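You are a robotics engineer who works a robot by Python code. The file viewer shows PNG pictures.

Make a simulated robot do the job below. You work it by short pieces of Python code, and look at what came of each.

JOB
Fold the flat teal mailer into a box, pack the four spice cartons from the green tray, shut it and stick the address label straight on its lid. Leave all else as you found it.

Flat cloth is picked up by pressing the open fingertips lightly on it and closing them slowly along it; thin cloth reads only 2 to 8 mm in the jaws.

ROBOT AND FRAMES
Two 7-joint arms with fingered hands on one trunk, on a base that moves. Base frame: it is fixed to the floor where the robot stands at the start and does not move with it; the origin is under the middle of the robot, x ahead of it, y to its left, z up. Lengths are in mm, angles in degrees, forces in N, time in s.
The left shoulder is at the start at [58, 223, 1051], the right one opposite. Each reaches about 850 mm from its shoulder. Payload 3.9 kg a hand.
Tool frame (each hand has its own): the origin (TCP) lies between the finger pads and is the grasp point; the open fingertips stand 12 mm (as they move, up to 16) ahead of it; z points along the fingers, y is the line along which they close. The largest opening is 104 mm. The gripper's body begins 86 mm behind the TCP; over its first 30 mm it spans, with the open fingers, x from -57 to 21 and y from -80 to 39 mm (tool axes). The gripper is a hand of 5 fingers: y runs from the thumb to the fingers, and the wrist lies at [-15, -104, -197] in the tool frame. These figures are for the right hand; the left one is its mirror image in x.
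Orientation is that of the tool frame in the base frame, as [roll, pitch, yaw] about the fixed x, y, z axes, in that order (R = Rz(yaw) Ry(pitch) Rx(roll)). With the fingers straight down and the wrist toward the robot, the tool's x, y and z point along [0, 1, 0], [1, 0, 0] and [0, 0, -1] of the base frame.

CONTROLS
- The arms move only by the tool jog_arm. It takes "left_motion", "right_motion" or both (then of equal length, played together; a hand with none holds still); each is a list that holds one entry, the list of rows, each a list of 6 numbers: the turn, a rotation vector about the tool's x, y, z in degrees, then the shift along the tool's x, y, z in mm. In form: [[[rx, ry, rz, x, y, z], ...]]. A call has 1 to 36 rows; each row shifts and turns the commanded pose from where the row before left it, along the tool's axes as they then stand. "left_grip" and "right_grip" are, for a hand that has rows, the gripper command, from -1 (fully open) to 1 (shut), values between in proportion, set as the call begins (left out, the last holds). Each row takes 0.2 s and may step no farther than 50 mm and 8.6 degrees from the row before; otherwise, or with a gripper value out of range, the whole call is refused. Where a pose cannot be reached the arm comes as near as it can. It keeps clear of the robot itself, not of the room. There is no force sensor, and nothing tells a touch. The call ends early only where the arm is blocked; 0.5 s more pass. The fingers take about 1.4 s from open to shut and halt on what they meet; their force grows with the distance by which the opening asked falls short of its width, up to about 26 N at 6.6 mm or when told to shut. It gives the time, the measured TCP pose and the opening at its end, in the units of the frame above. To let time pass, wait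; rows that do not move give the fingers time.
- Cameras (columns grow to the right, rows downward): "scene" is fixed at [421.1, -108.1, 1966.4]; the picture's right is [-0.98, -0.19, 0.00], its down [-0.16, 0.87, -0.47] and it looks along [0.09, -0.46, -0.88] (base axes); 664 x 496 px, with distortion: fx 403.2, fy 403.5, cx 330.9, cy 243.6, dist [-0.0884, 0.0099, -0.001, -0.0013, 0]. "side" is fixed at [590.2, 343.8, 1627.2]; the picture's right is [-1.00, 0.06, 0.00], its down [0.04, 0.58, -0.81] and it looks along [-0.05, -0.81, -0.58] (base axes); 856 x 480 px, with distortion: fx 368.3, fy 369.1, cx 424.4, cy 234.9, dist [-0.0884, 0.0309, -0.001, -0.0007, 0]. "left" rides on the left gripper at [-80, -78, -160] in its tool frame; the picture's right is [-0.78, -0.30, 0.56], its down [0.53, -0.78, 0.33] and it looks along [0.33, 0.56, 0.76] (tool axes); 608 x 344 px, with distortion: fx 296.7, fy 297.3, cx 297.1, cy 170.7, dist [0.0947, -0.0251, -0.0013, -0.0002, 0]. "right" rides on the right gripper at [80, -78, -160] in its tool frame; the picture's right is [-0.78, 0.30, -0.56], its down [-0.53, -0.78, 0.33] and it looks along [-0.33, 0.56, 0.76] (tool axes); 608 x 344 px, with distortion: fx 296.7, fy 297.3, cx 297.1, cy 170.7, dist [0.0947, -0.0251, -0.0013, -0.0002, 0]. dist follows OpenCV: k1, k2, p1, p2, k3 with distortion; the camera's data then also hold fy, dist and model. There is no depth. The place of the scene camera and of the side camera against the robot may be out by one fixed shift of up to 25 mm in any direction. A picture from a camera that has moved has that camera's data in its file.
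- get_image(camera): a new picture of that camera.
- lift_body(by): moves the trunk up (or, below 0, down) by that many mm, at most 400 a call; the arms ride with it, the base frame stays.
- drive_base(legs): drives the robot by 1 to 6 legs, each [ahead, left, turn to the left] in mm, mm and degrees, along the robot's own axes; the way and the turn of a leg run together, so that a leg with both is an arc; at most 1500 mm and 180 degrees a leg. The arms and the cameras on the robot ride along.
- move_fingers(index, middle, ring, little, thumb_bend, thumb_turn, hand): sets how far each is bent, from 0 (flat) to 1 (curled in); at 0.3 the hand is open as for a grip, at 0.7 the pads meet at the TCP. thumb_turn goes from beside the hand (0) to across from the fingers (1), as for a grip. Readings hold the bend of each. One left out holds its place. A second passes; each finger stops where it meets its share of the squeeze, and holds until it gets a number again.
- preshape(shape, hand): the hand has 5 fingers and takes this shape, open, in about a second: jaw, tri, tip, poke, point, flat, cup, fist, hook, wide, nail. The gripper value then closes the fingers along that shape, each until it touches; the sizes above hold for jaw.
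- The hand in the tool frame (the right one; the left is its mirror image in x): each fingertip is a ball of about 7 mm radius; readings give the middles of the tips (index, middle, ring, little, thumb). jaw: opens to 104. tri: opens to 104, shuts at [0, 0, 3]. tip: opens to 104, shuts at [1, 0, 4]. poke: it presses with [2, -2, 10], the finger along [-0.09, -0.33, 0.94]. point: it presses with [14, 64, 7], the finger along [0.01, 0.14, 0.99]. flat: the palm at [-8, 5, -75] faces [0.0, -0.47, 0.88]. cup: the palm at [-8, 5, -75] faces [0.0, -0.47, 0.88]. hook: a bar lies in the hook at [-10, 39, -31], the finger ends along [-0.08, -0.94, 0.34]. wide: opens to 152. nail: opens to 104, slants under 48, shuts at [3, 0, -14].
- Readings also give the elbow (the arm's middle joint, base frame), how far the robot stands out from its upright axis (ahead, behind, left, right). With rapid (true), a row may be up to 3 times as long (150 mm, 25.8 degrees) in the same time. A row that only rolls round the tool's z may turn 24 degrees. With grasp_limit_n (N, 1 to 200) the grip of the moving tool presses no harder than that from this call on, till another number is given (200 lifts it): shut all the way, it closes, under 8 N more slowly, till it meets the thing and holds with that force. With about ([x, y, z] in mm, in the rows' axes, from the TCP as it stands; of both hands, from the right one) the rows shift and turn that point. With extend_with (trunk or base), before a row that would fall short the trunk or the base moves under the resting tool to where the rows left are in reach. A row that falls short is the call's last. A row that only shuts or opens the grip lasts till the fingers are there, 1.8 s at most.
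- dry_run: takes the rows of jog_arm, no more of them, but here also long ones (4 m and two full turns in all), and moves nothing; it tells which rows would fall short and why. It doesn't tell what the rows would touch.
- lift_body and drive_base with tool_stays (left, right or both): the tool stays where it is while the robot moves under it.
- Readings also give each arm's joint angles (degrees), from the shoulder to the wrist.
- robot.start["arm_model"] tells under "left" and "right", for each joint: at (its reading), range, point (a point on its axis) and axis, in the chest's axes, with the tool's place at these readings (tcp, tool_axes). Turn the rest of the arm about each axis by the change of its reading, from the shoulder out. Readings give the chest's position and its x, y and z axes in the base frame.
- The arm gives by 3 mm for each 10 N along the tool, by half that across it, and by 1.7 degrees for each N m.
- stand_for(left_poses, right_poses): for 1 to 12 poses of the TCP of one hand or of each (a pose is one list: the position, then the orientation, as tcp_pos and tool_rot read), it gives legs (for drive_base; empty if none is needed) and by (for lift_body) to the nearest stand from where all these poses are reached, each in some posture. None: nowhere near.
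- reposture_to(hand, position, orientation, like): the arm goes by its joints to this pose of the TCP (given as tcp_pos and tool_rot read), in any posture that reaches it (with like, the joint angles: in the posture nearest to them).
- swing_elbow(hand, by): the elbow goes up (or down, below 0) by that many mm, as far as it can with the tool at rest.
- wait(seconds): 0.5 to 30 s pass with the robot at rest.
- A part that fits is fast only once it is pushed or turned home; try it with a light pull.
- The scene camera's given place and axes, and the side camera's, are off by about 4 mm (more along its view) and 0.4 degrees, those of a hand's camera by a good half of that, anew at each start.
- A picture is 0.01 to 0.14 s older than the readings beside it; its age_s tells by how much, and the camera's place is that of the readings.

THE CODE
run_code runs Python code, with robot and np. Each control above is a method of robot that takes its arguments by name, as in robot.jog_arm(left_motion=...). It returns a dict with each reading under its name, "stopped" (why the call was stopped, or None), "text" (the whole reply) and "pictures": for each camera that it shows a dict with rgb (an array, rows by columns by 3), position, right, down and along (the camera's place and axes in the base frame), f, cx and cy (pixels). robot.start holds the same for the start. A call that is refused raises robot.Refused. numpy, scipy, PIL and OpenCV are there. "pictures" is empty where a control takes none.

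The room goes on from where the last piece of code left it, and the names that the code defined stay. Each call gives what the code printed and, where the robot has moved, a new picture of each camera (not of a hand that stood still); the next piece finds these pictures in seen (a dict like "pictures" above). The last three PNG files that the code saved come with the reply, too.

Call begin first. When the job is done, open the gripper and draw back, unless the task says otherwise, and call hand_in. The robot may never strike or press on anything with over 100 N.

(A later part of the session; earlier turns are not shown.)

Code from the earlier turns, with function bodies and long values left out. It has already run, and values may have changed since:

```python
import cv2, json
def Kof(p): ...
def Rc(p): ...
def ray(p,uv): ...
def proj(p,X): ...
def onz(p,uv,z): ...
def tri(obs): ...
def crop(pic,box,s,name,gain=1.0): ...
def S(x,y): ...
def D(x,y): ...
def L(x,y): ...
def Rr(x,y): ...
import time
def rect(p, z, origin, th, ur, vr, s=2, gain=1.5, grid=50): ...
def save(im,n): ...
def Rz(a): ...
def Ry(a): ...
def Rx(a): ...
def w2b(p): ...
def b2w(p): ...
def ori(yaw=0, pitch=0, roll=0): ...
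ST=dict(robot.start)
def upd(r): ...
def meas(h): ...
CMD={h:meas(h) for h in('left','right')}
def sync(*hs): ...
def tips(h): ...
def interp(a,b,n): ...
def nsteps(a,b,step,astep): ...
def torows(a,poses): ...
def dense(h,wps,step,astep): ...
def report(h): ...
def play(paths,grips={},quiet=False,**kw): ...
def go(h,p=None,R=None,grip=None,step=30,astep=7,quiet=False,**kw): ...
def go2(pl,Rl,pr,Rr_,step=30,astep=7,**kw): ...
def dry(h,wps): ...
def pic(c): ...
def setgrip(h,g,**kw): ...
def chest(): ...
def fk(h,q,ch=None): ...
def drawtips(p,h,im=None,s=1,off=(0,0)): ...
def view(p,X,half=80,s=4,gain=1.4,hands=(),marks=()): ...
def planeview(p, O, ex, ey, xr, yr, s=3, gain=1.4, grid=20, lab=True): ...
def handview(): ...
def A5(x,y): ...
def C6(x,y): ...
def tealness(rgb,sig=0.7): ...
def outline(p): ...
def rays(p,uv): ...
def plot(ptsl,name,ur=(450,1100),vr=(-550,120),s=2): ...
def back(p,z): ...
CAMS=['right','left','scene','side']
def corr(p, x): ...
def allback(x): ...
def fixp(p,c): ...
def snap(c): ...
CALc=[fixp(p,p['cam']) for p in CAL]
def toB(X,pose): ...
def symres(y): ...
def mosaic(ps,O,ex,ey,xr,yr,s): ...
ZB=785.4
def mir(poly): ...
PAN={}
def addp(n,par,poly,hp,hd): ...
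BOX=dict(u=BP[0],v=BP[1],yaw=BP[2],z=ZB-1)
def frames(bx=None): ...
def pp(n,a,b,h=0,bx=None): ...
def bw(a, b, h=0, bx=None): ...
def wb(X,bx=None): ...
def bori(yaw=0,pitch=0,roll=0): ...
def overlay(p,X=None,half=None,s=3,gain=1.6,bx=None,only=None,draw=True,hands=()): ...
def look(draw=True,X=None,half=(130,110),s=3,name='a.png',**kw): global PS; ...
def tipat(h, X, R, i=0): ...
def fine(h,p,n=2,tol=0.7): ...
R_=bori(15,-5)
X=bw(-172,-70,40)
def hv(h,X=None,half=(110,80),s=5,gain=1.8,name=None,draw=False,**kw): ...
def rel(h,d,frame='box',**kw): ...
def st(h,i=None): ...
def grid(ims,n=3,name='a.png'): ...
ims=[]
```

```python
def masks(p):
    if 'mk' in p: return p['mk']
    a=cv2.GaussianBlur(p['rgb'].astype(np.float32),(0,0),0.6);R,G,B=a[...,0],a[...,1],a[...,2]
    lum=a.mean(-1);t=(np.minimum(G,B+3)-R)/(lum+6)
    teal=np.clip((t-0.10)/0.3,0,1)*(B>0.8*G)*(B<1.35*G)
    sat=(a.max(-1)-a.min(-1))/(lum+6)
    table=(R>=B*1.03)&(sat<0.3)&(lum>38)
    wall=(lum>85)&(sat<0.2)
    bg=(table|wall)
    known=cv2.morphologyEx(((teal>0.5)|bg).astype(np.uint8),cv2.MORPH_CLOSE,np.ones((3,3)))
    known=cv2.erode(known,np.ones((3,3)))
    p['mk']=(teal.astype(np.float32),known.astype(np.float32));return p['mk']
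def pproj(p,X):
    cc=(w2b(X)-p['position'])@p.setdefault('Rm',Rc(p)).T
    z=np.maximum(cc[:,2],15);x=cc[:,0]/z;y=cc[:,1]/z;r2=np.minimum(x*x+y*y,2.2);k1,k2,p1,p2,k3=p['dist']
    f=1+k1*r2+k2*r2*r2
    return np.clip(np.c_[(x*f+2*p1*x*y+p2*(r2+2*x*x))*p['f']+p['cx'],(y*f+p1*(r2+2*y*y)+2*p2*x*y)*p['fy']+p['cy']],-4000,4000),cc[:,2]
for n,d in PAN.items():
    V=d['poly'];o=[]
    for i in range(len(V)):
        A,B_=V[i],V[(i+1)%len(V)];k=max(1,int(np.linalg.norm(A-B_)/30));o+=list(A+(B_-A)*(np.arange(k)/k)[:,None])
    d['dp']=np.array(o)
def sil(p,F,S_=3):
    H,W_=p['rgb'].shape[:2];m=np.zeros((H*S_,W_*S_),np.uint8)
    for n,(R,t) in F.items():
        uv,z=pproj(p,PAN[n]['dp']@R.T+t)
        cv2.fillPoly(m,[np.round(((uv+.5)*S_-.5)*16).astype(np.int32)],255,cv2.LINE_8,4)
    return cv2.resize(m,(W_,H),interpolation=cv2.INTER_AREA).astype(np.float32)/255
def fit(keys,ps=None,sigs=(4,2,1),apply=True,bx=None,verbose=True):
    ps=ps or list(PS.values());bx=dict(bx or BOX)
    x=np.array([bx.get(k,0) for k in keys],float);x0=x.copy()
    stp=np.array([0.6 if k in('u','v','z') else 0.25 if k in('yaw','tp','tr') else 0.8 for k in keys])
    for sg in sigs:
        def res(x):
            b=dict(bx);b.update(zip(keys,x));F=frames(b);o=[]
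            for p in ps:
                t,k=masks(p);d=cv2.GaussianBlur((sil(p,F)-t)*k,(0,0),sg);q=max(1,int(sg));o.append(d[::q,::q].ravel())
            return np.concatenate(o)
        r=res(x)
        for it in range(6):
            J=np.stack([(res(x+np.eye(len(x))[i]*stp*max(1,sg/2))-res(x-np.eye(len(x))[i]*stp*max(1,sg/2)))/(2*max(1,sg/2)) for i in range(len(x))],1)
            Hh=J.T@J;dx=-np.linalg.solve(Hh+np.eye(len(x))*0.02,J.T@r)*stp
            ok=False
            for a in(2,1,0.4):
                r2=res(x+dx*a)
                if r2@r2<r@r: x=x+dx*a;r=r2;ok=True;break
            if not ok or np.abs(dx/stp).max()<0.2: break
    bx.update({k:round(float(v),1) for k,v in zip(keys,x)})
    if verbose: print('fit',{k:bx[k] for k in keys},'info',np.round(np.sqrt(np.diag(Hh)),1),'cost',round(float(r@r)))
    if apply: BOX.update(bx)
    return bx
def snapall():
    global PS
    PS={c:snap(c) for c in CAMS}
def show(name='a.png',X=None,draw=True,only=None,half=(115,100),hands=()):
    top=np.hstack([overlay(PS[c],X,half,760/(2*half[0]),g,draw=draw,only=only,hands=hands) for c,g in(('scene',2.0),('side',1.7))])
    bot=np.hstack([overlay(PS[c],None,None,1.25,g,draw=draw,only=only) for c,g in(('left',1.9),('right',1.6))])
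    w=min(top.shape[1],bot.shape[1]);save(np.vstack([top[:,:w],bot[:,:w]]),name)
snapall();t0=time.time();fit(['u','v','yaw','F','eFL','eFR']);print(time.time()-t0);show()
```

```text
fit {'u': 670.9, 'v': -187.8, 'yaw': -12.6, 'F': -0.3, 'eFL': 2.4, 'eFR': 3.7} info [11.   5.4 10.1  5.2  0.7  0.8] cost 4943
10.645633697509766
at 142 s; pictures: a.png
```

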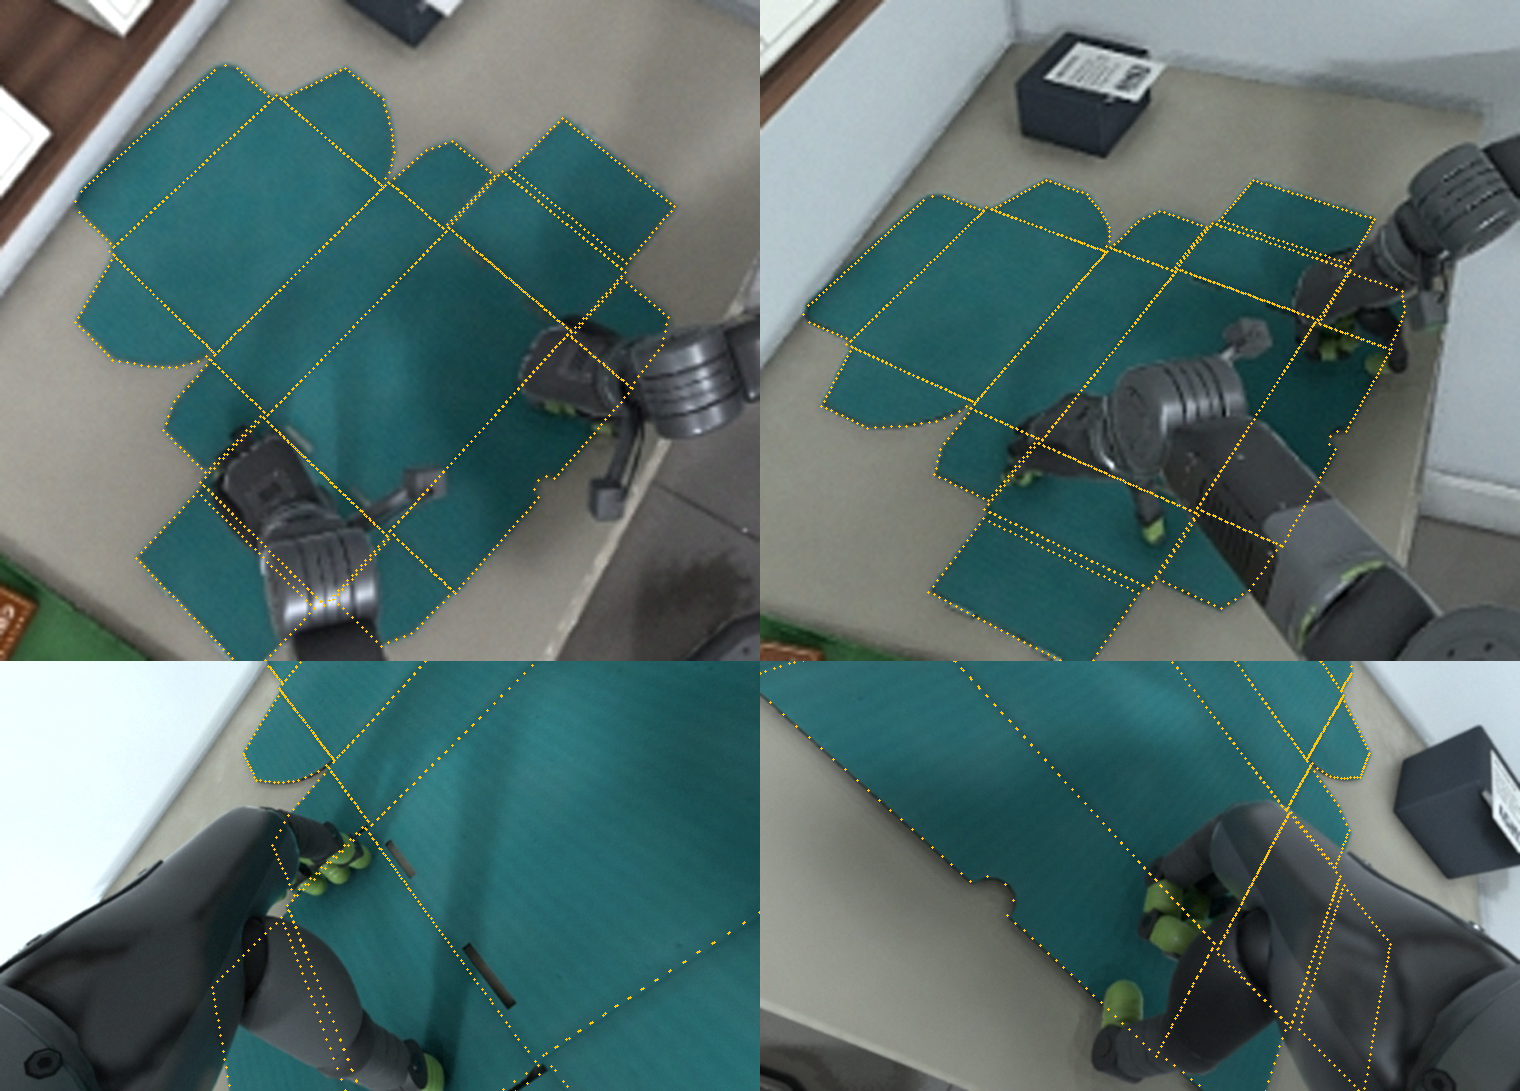

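```python
for k in('F','eFL','eFR'): BOX[k]=0
rel('right',[-25,0,20]);rel('left',[0,0,25])
R_=bori(-30,0);go('left',bw(0,85,30),R_,quiet=True);go('left',bw(0,85,-0.5),R_,step=8);
R_=bori(8,-18)
go('right',tipat('right',bw(-166,-70,25),R_,4),R_);go('right',tipat('right',bw(-164,-70,8),R_,4),R_,step=8)
for k in range(3):
    rel('right',[0,0,-2]);st('right',4)
hv('right',tips('right')[4],name='a.png',draw=True)
```

```text
left tcp [ 687.4 -105.3  792.9] err [-2.1 -0.5  8. ] aerr [-0.2 -1.   0.2] w 93.3 elb [ 415.  161. 1116.] q [  78    4 -111   49  -92   27 -171]
right tcp [ 516.1 -224.7  786. ] err [-1.8 -1.1  0.4] aerr [-0.1  0.1 -0. ] w 24.3 elb [ 263. -448.  971.] q [ 36  32 -51 101  32 -87  52]
right tcp [ 517.8 -223.1  771.7] err [-2.1  0.9  3.1] aerr [-0.2 -0.6  0.1] w 24.3 elb [ 260. -447.  970.] q [ 35  32 -51  99  30 -85  51]
right err [-0.   1.6  4.5] tip [-164.4  -68.4   10.1] bend [0.95, 0.94, 0.95, 0.96, 0.39, 1.0]
right err [-1.2  0.4  5.5] tip [-165.7  -69.6    9. ] bend [0.95, 0.94, 0.95, 0.96, 0.39, 1.0]
right err [0.  1.3 6.8] tip [-164.6  -68.7    8.1] bend [0.95, 0.94, 0.95, 0.96, 0.39, 1.0]
at 153 s; pictures: scene, right, left, side, a.png
```

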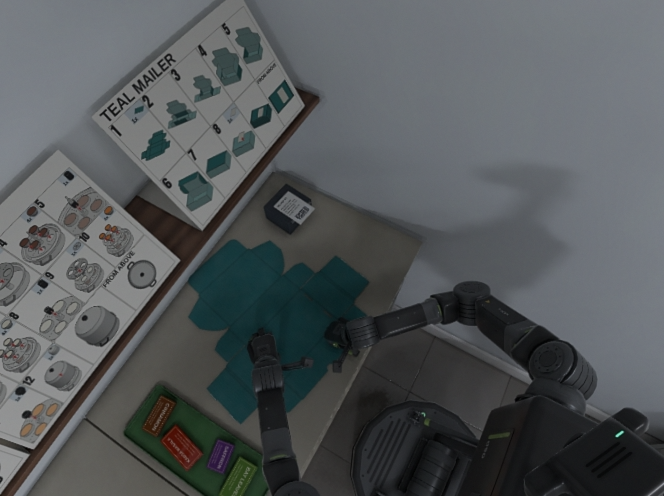

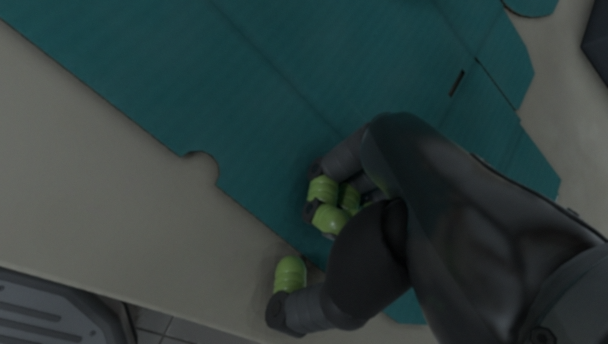

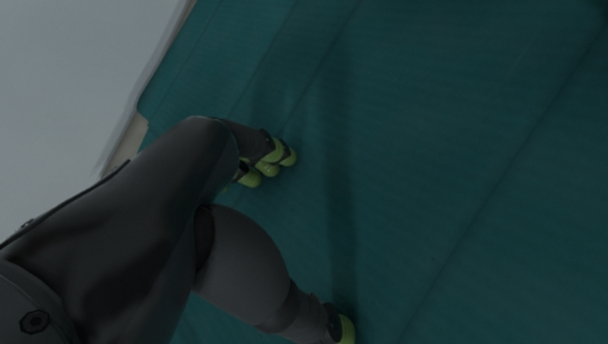

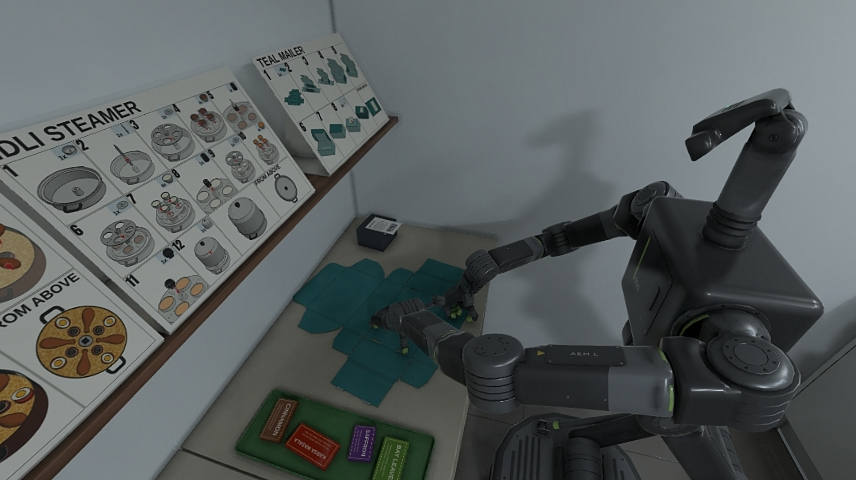

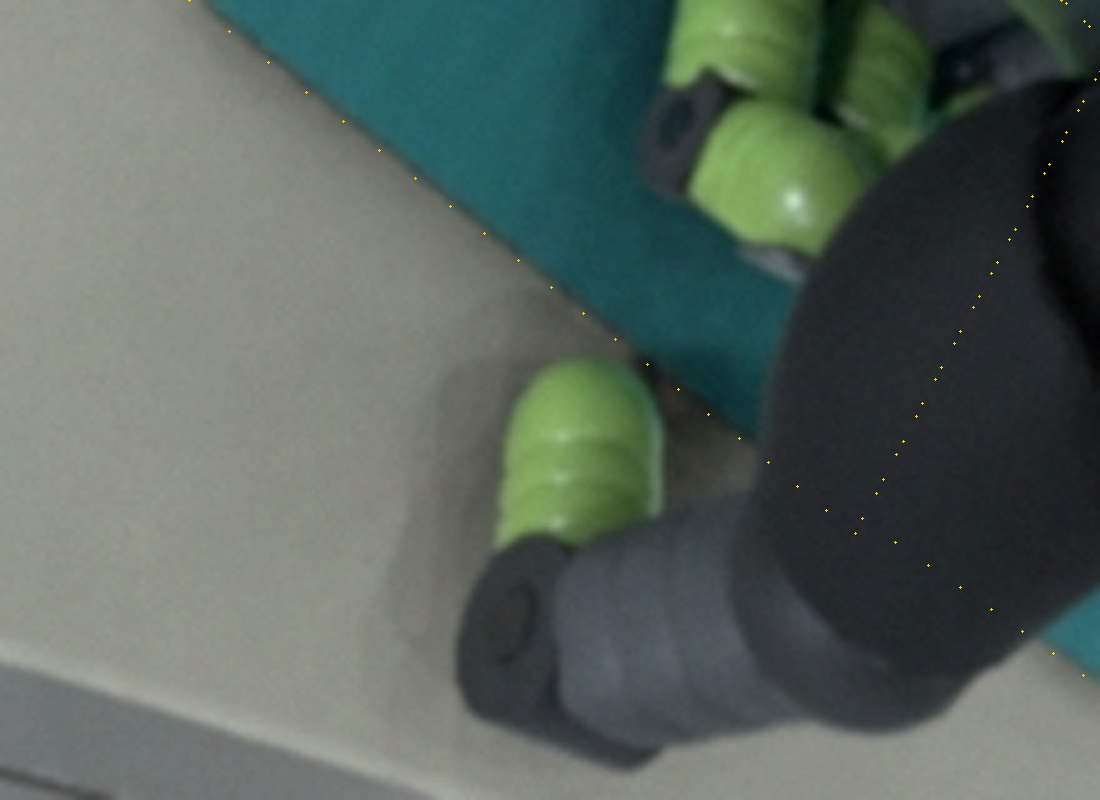

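```python
rel('right',[0,0,20])
upd(robot.move_fingers(index=1,middle=1,ring=1,little=1,hand='right'))
R_=bori(8,-12)
go('right',tipat('right',bw(-162,-70,20),R_,4),R_,quiet=True);go('right',tipat('right',bw(-162,-70,8),R_,4),R_,step=8,quiet=True);st('right')
for k in range(2):
    rel('right',[0,0,-2]);st('right',4)
ims=[hv('right',tips('right')[4],(90,70),2.7)]
p0=CMD['right'][0];Rb=Rz(BOX['yaw'])
path=[(p0+Rb@np.array(d,float),R_) for d in([3,0,0],[6,0,0],[9,0,0],[11,0,1],[12.5,0,4],[14,0,8],[15,0,12],[16.5,0,16],[18,0,20])]
play({'right':path});st('right',4)
ims.append(hv('right',tips('right')[4],(90,70),2.7));grid(ims,2,'b.png')
snapall();fit(['u','v','yaw','F'],sigs=(3,1));show()
```

```text
right err [-0.6  1.  -1.3] tip [[-130.4  -59.9   42.5]
 [-128.5  -74.9   42.7]
 [-128.3  -89.8   49.4]
 [-125.2 -101.6   51.1]
 [-162.5  -69.     6.8]] bend [1.0, 1.0, 1.0, 1.0, 0.39, 1.0]
right err [-1.8  2.1 -0.4] tip [-163.8  -67.9    5.7] bend [1.0, 1.0, 1.0, 1.0, 0.39, 1.0]
right err [-2.1  2.2  1.5] tip [-164.1  -67.9    5.5] bend [1.0, 1.0, 1.0, 1.0, 0.39, 1.0]
right tcp [ 540.8 -225.4  787.5] err [-1.1  3.1  0.2] aerr [ 0.   0.1 -0. ] w 35.2 elb [ 266. -448.  977.] q [ 36  33 -51 100  27 -82  52]
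right err [-1.7  2.8  0.2] tip [-145.7  -67.2   24.2] bend [1.0, 1.0, 1.0, 1.0, 0.39, 1.0]
fit {'u': 672.1, 'v': -191.2, 'yaw': -11.7, 'F': 2.1} info [7.  4.1 6.8 2.8] cost 2695
at 162 s; pictures: scene, right, side, b.png, a.png
```

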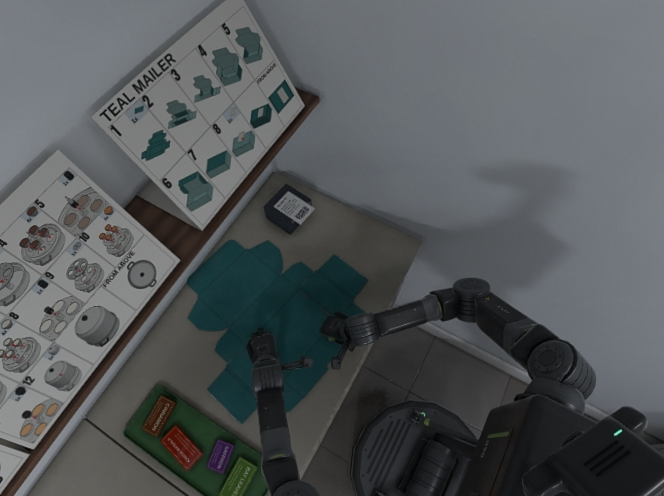

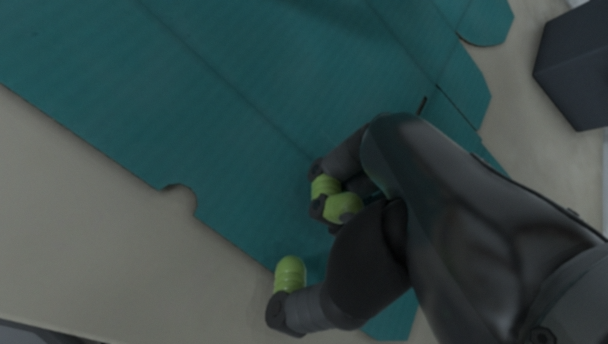

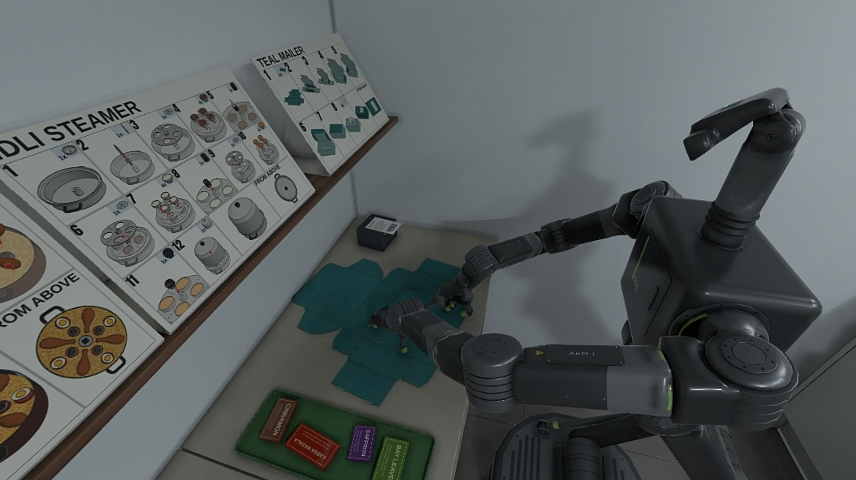

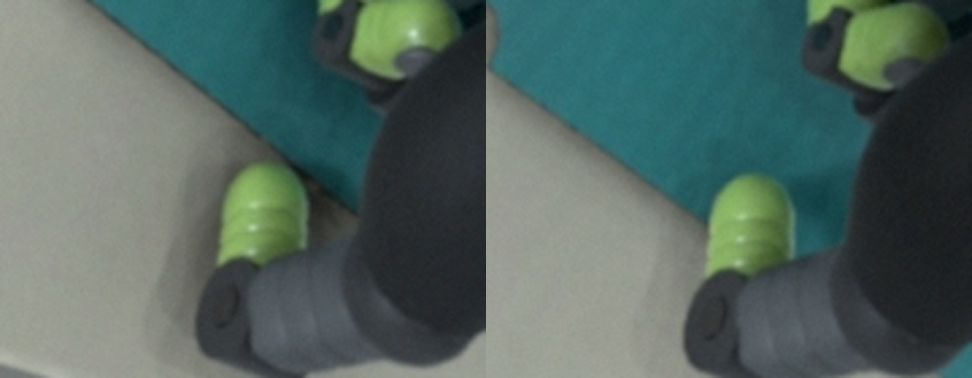

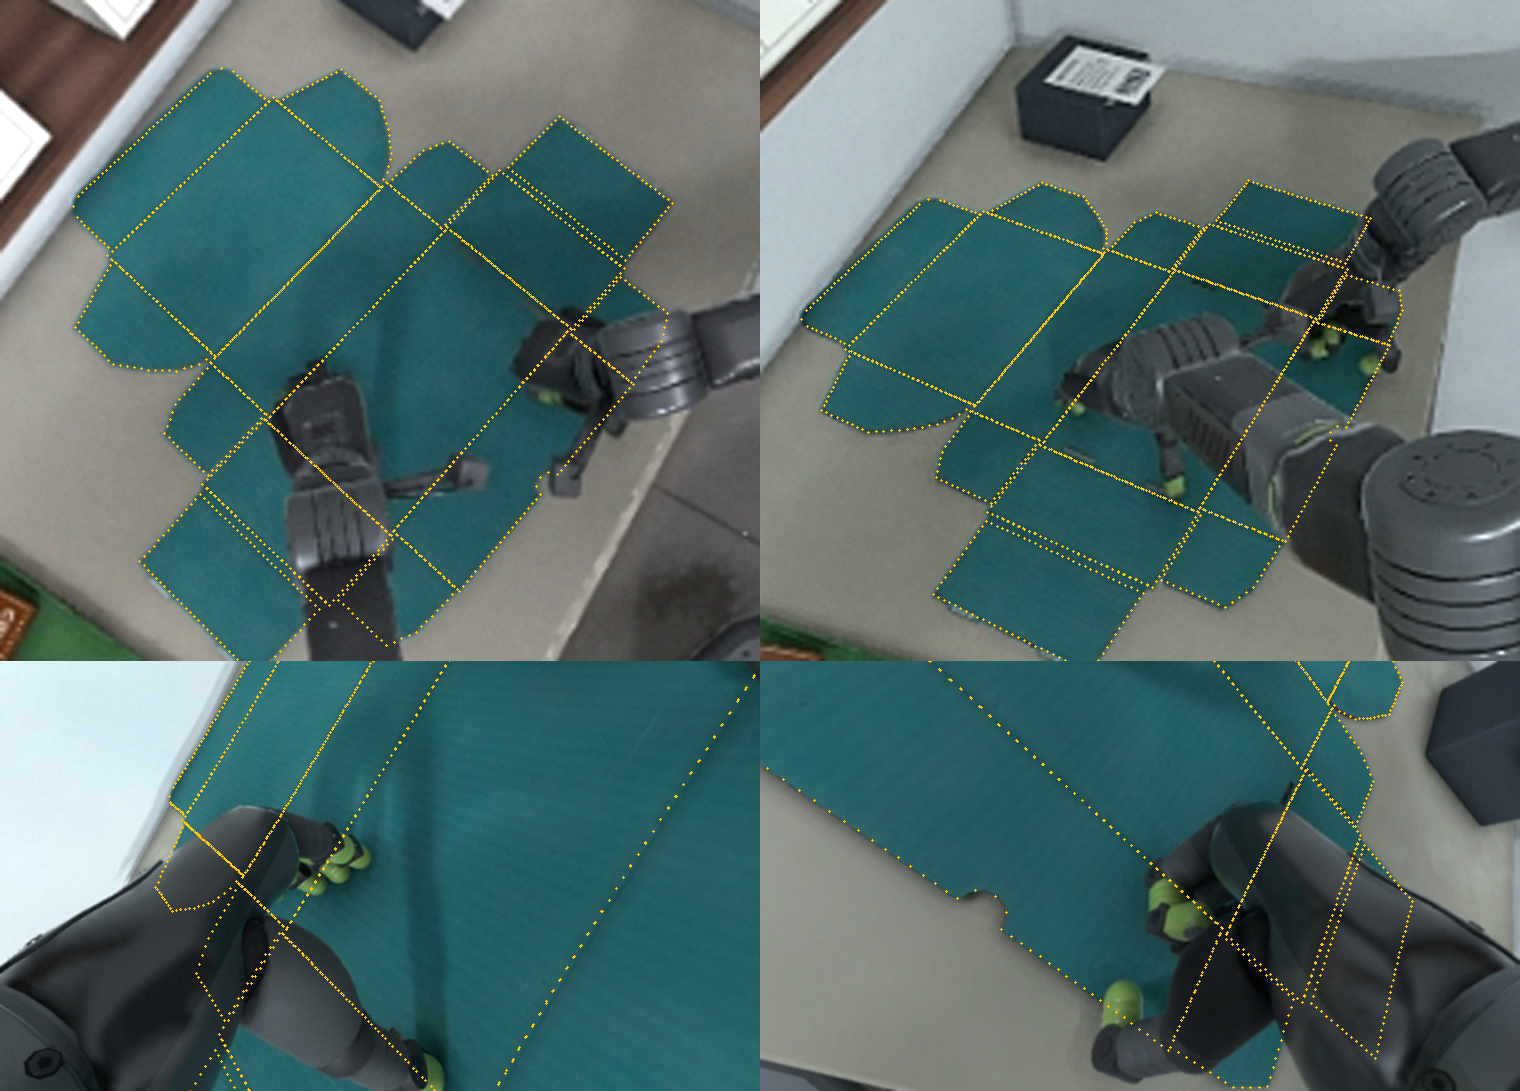

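```python
BOX['F']=0
rel('right',[0,0,60]);rel('left',[0,0,60])
ims=[planeview(p,[0,0,782],[0,-1,0],[1,0,0],(-320,720),(380,1100),1.4,g,40) for p,g in((CALc[-2],2),)]
save(ims[0],'a.png')
ims=[planeview(p,[0,0,782],[0,-1,0],[1,0,0],(-100,500),(400,520),2.4,1.8,20) for p in(PS['right'],CALc[3],CALc[9],CALc[12],CALc[13])]
save(np.vstack(ims),'b.png')
```

```text
at 166 s; pictures: scene, right, left, side, a.png, b.png
```

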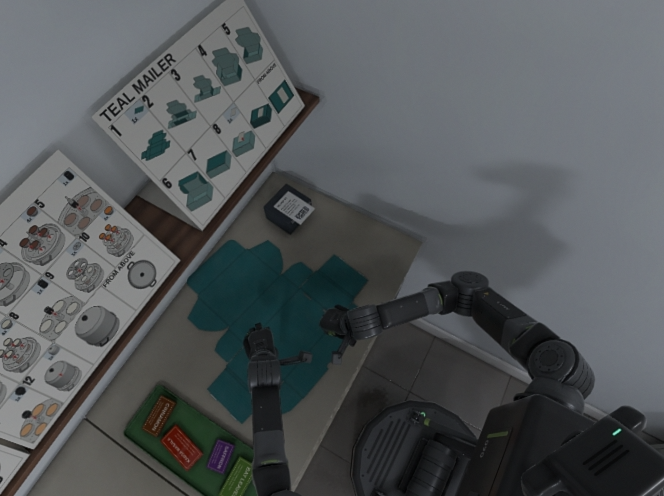

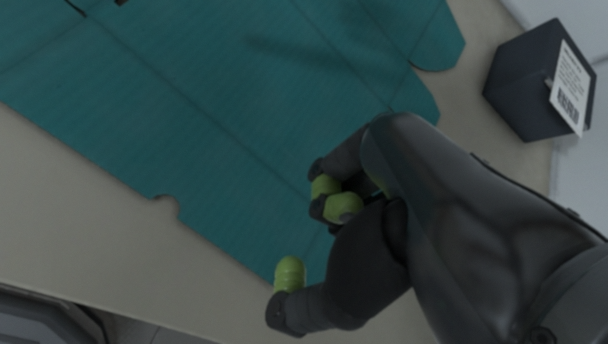

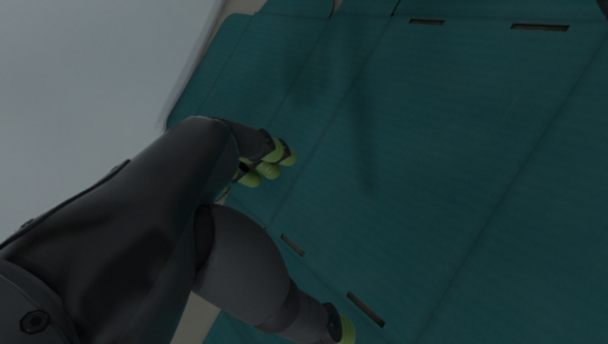

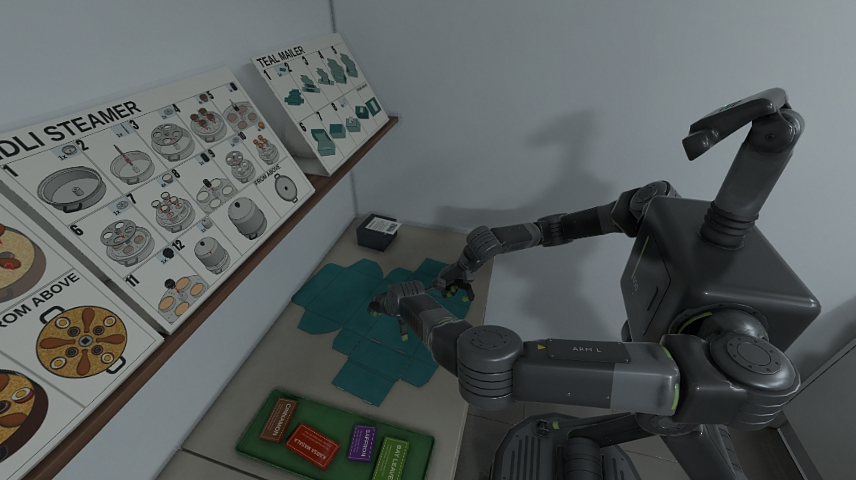

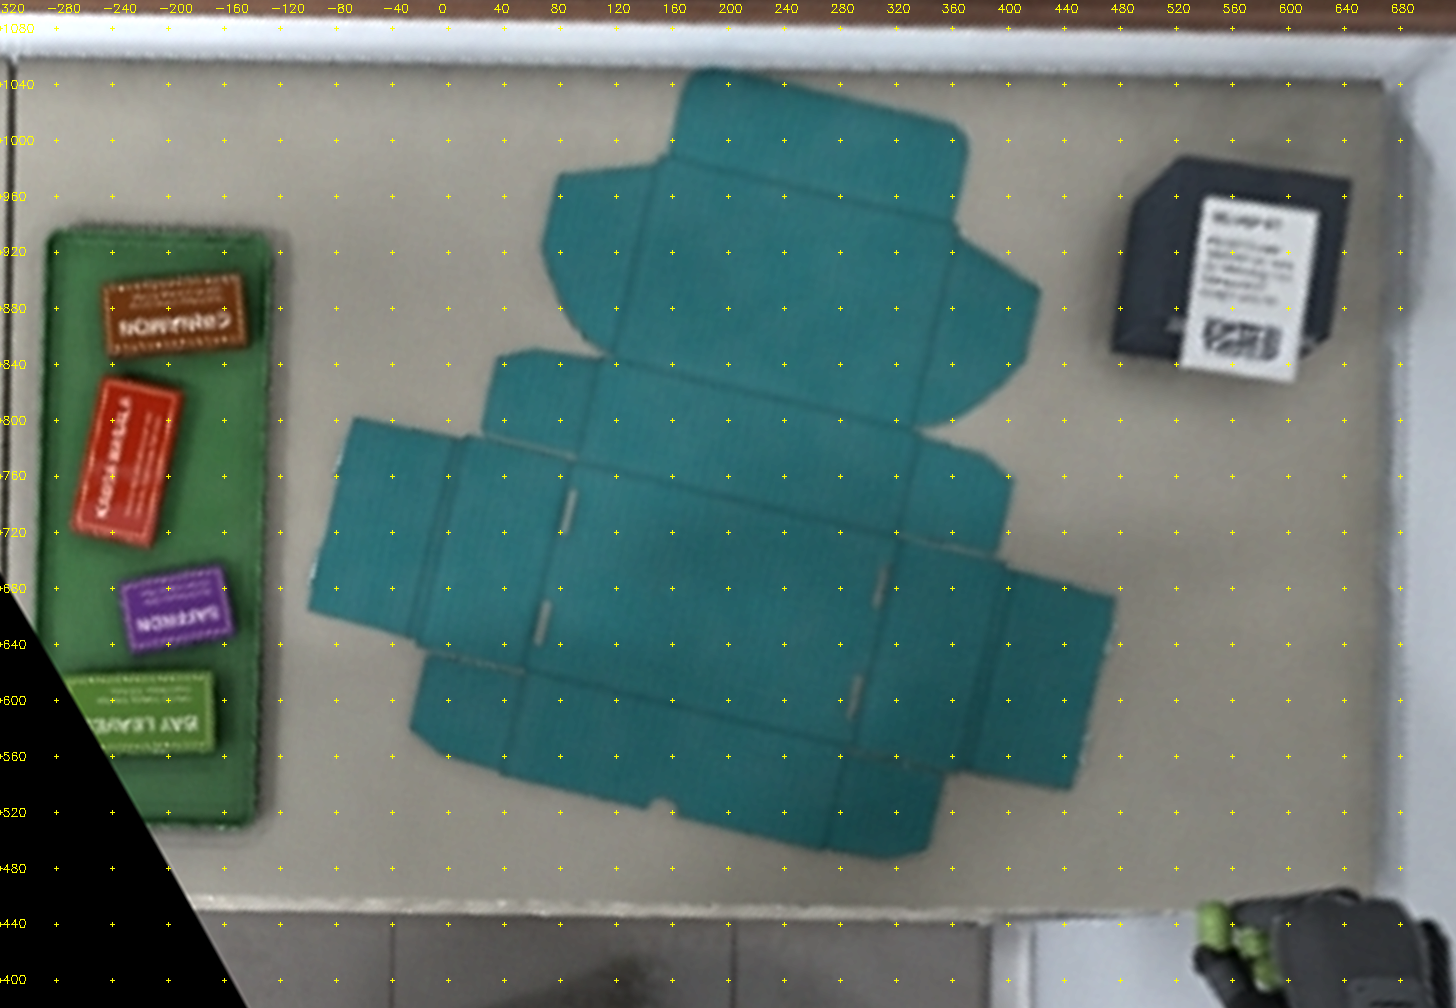

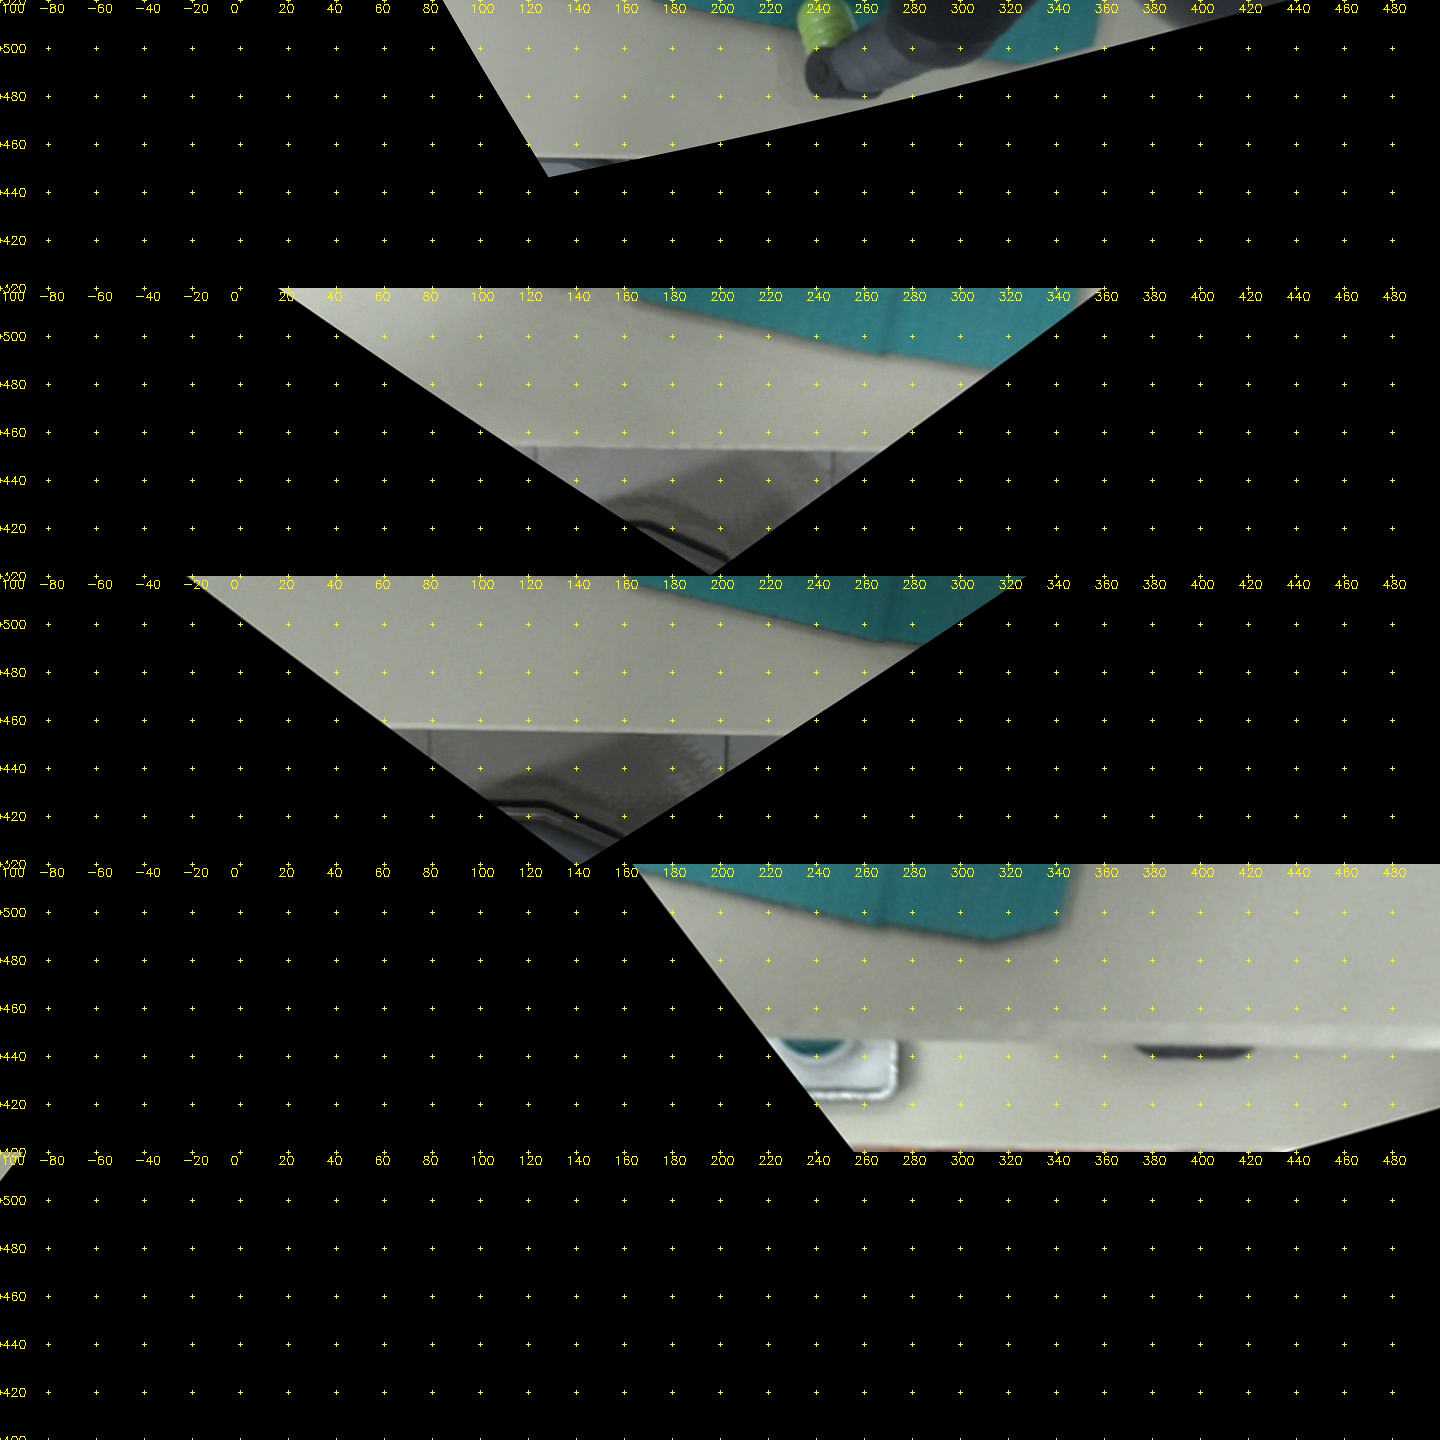

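```python
upd(robot.preshape(shape='jaw',hand='right'));setgrip('right',-1)
HB={'left':(0,105,-20),'right':(0,-105,20)}
def hp(h,z,bx=None):
    bx=bx or BOX;a,b,y=HB[h];return bw(a,b,z,bx),ori(bx['yaw']+y)
go2(*hp('left',60),*hp('right',60))
go2(*hp('left',14),*hp('right',14),step=15,quiet=True)
go2(*hp('left',3.5),*hp('right',3.5),step=4);st('left');st('right')
def drag(u,v,yaw,step=12,z=3.5):
    b0=dict(BOX);n=int(max(np.hypot(u-b0['u'],v-b0['v'])/step,abs(yaw-b0['yaw'])/2,1))+1
    P_={h:[] for h in HB}
    for t in np.arange(1,n+1)/n:
        b=dict(b0);b.update(u=b0['u']+(u-b0['u'])*t,v=b0['v']+(v-b0['v'])*t,yaw=b0['yaw']+(yaw-b0['yaw'])*t)
        for h in HB: P_[h].append(hp(h,z,b))
    play(P_);BOX.update(u=u,v=v,yaw=yaw)
drag(610,-188,-6)
snapall();show()
```

```text
left tcp [690.9 -87.9 848. ] err [-2.5  0.5  2.6] aerr [ 0.  -0.1  0.1] w 94.4 elb [ 422.  185. 1171.] q [  88    8 -117   61 -104   32 -142]
right tcp [ 649.  -293.7  844.2] err [-1.8  0.4 -1.2] aerr [ 0.2  0.  -0.1] w 98.7 elb [ 285. -472. 1014.] q [ 45  37 -46  88  38 -64  28]
left tcp [691.1 -86.6 793. ] err [-2.3  1.8  4.1] aerr [-0.2 -0.5 -0. ] w 94.0 elb [ 419.  172. 1132.] q [  81    5 -118   53 -104   27 -145]
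right tcp [ 649.2 -292.8  793.6] err [-1.6  1.2  4.7] aerr [ 0.3 -1.  -0.3] w 98.2 elb [ 277. -461.  994.] q [ 41  35 -47  82  34 -56  27]
left err [-2.6  1.3  4.1] tip [[ 49.7  81.3   4.4]
 [ 56.2  97.2   3.8]
 [ 62.6 112.1   8.6]
 [ 64.3 127.8  27.4]
 [-57.7 125.9   6.7]] bend [0.31, 0.31, 0.3, 0.31, 0.35, 0.97]
right err [-1.8  0.8  4.7] tip [[  50.7  -78.8    5.3]
 [  57.7  -94.7    5.1]
 [  62.4 -109.1    8.3]
 [  66.6 -125.6   28.8]
 [ -58.5 -124.7    6.7]] bend [0.3, 0.3, 0.3, 0.31, 0.34, 0.97]
left tcp [620.3 -82.9 794.5] err [-0.7  0.6  5.6] aerr [-0.  -0.5 -0. ] w 93.5 elb [ 415.  216. 1142.] q [  82   13 -116   78 -135   39 -110]
right tcp [ 601.1 -291.6  793.1] err [2.  0.8 4.2] aerr [ 0.3 -1.1  0.1] w 98.2 elb [ 241. -497.  996.] q [ 36  42 -48  94  36 -56  27]
at 175 s; pictures: scene, right, left, side, a.png
```

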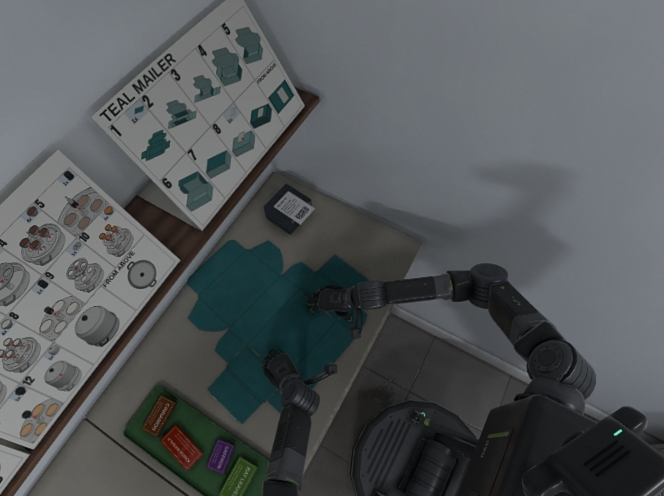

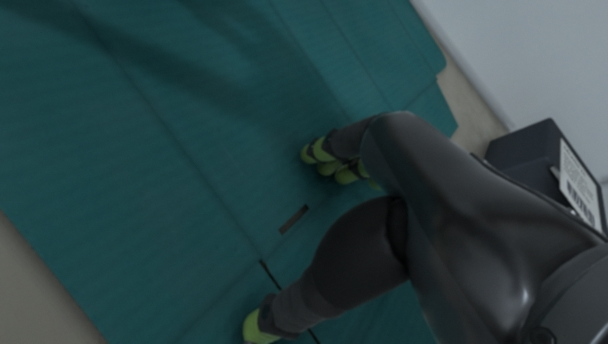

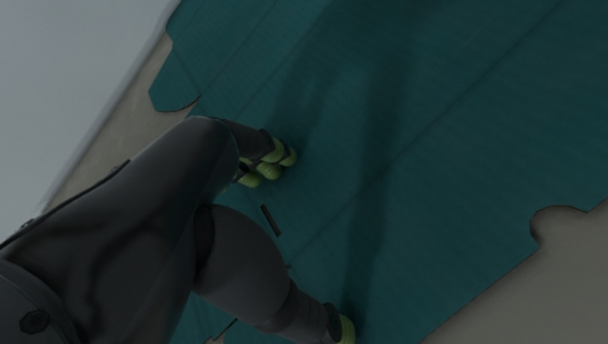

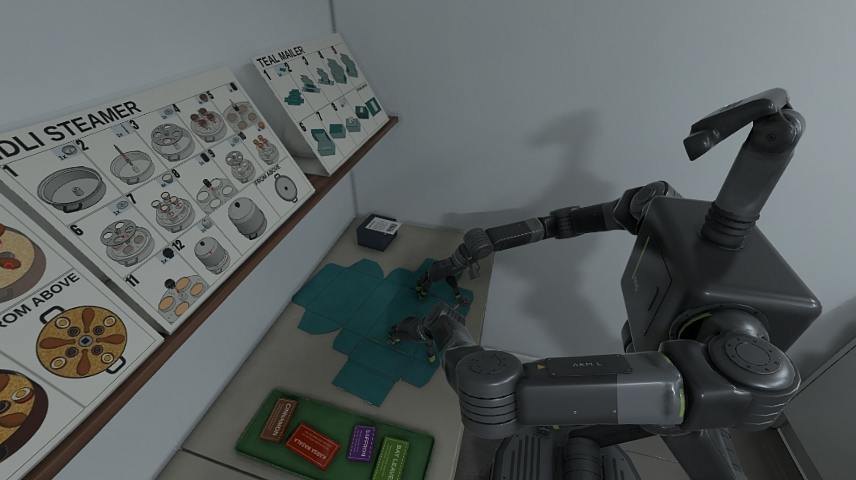

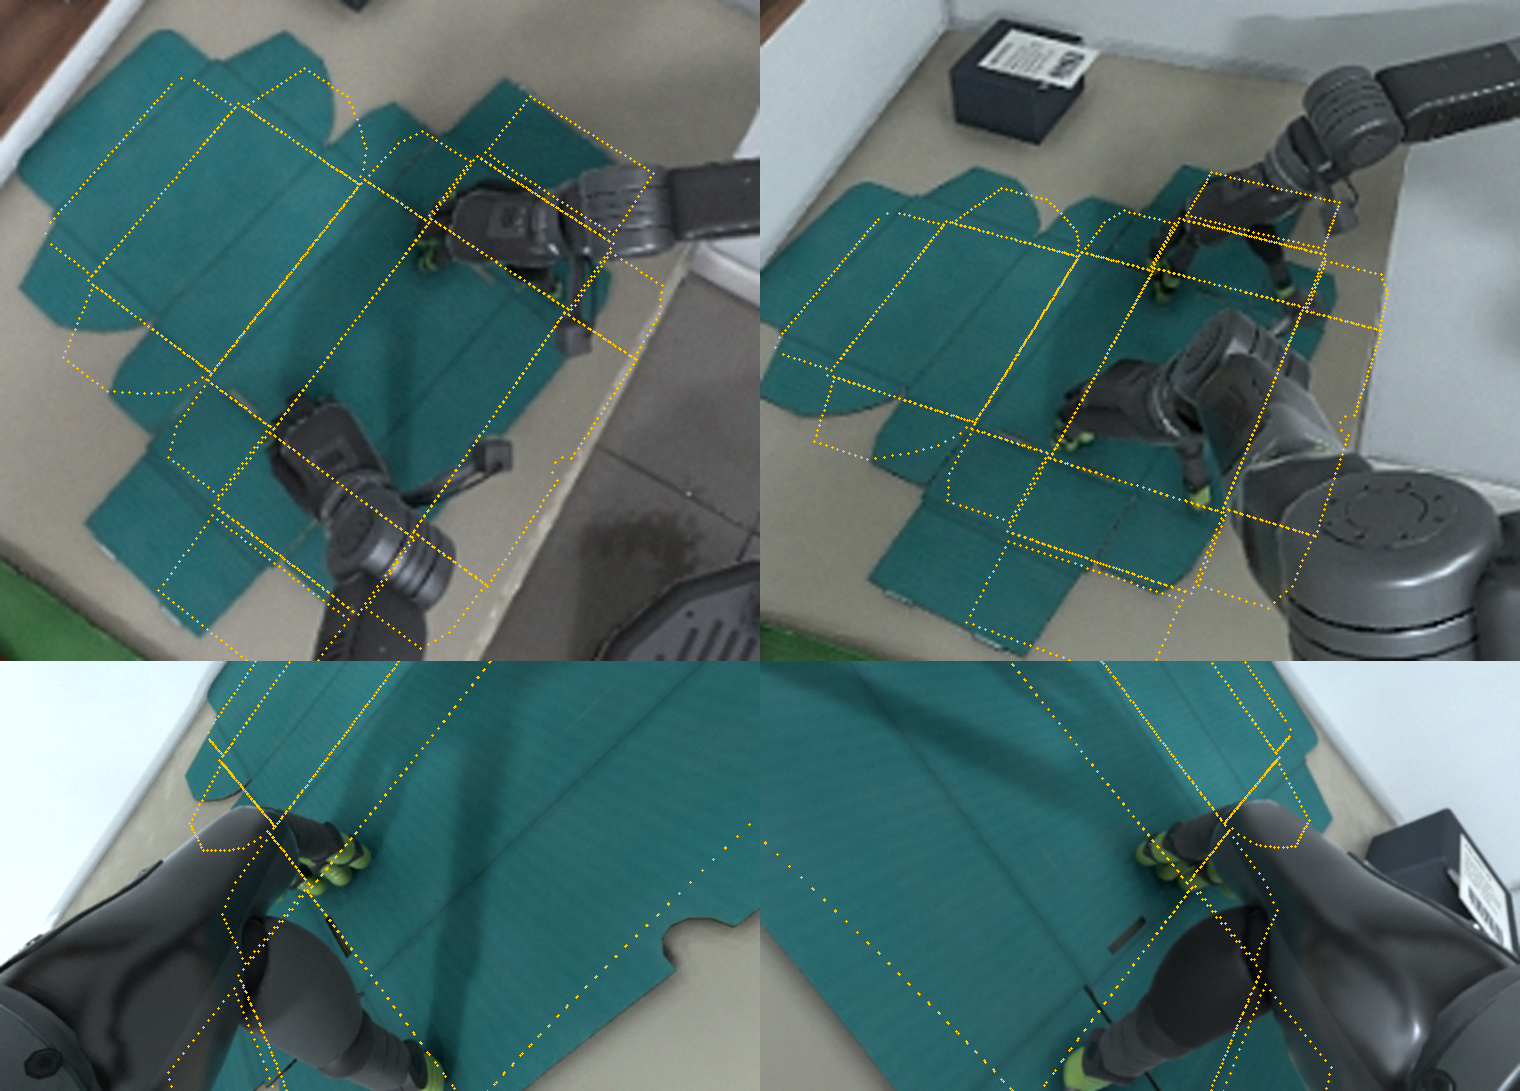

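```python
BOX.update(u=672.1,v=-191.2,yaw=-11.7)
go2(CMD['left'][0]+[0,0,50],None,CMD['right'][0]+[0,0,50],None,quiet=True)
for h in CMD:
    upd(robot.preshape(shape='flat',hand=h))
    upd(robot.move_fingers(index=0.06,middle=0.0,ring=0.06,hand=h));print(ST[h+'_fingertips'])
snapall();fit(['u','v','yaw'],sigs=(3,1))
HB={'left':(10,70,-20),'right':(10,-70,20)}
def hp(h,z,bx=None):
    bx=bx or BOX;a,b,y=HB[h];R_=ori(bx['yaw']+y,0)
    return bw(a,b,z,bx)-R_@np.array([10 if h=='left' else -10,105,-18.]),R_
go2(*hp('left',40),*hp('right',40),quiet=True)
go2(*hp('left',12),*hp('right',12),step=15,quiet=True)
go2(*hp('left',1),*hp('right',1),step=4);st('left');st('right')
drag(640,-188,-9,z=1)
snapall();fit(['u','v','yaw'],sigs=(8,3,1));show()
```

```text
[[-11.1, 89.8, -18.2], [11.0, 106.3, -18.9], [32.2, 91.1, -17.8], [53.1, 73.8, -34.5], [-40.2, 55.7, -47.0]]
[[9.9, 90.6, -17.9], [-11.0, 105.6, -19.6], [-31.2, 91.9, -18.7], [-55.1, 75.4, -35.6], [40.7, 56.3, -45.1]]
fit {'u': 670.9, 'v': -189.4, 'yaw': -11.8} info [12.   5.5 11.1] cost 2802
left tcp [597.9 -74.8 771.8] err [-2.6  1.3  3.4] aerr [ 0.2 -0.1  0.3] w 38.8 elb [ 413.  227. 1127.] q [  80   16 -117   81 -138   36 -112]
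right tcp [ 558.3 -263.3  770.2] err [-2.8  1.7  1.8] aerr [ 0.1 -0.4  0.2] w 38.6 elb [ 219. -488.  977.] q [ 29  40 -48 101  24 -60  40]
left err [-2.8  0.7  3.4] tip [[-14.1  56.5   4.6]
 [  8.9  71.7   5.3]
 [  1.7  96.8   4.3]
 [ -7.6 122.2  21.1]
 [-56.1  40.5  33.3]] bend [0.06, 0.0, 0.06, 0.02, 0.7, 0.0]
right err [-3.   1.1  1.8] tip [[ -12.6  -52.2    6.5]
 [   7.6  -69.3    5.1]
 [   3.2  -93.9    3.8]
 [  -5.6 -121.2   20.9]
 [ -56.6  -37.9   30.3]] bend [0.02, 0.01, 0.04, 0.01, 0.32, 0.01]
left tcp [561.6 -77.7 772.6] err [-2.5  0.6  4.2] aerr [ 0.2 -0.2  0.2] w 39.0 elb [ 406.  239. 1118.] q [  78   18 -115   89 -146   44 -104]
right tcp [ 532.8 -266.1  770.8] err [-1.1  2.8  2.4] aerr [-0.1 -1.  -0.2] w 38.5 elb [ 205. -502.  984.] q [ 26  44 -49 106  23 -59  41]
fit {'u': 668.9, 'v': -190.3, 'yaw': -11.7} info [14.9  7.2 11.7] cost 3028
at 187 s; pictures: scene, right, left, side, a.png
```

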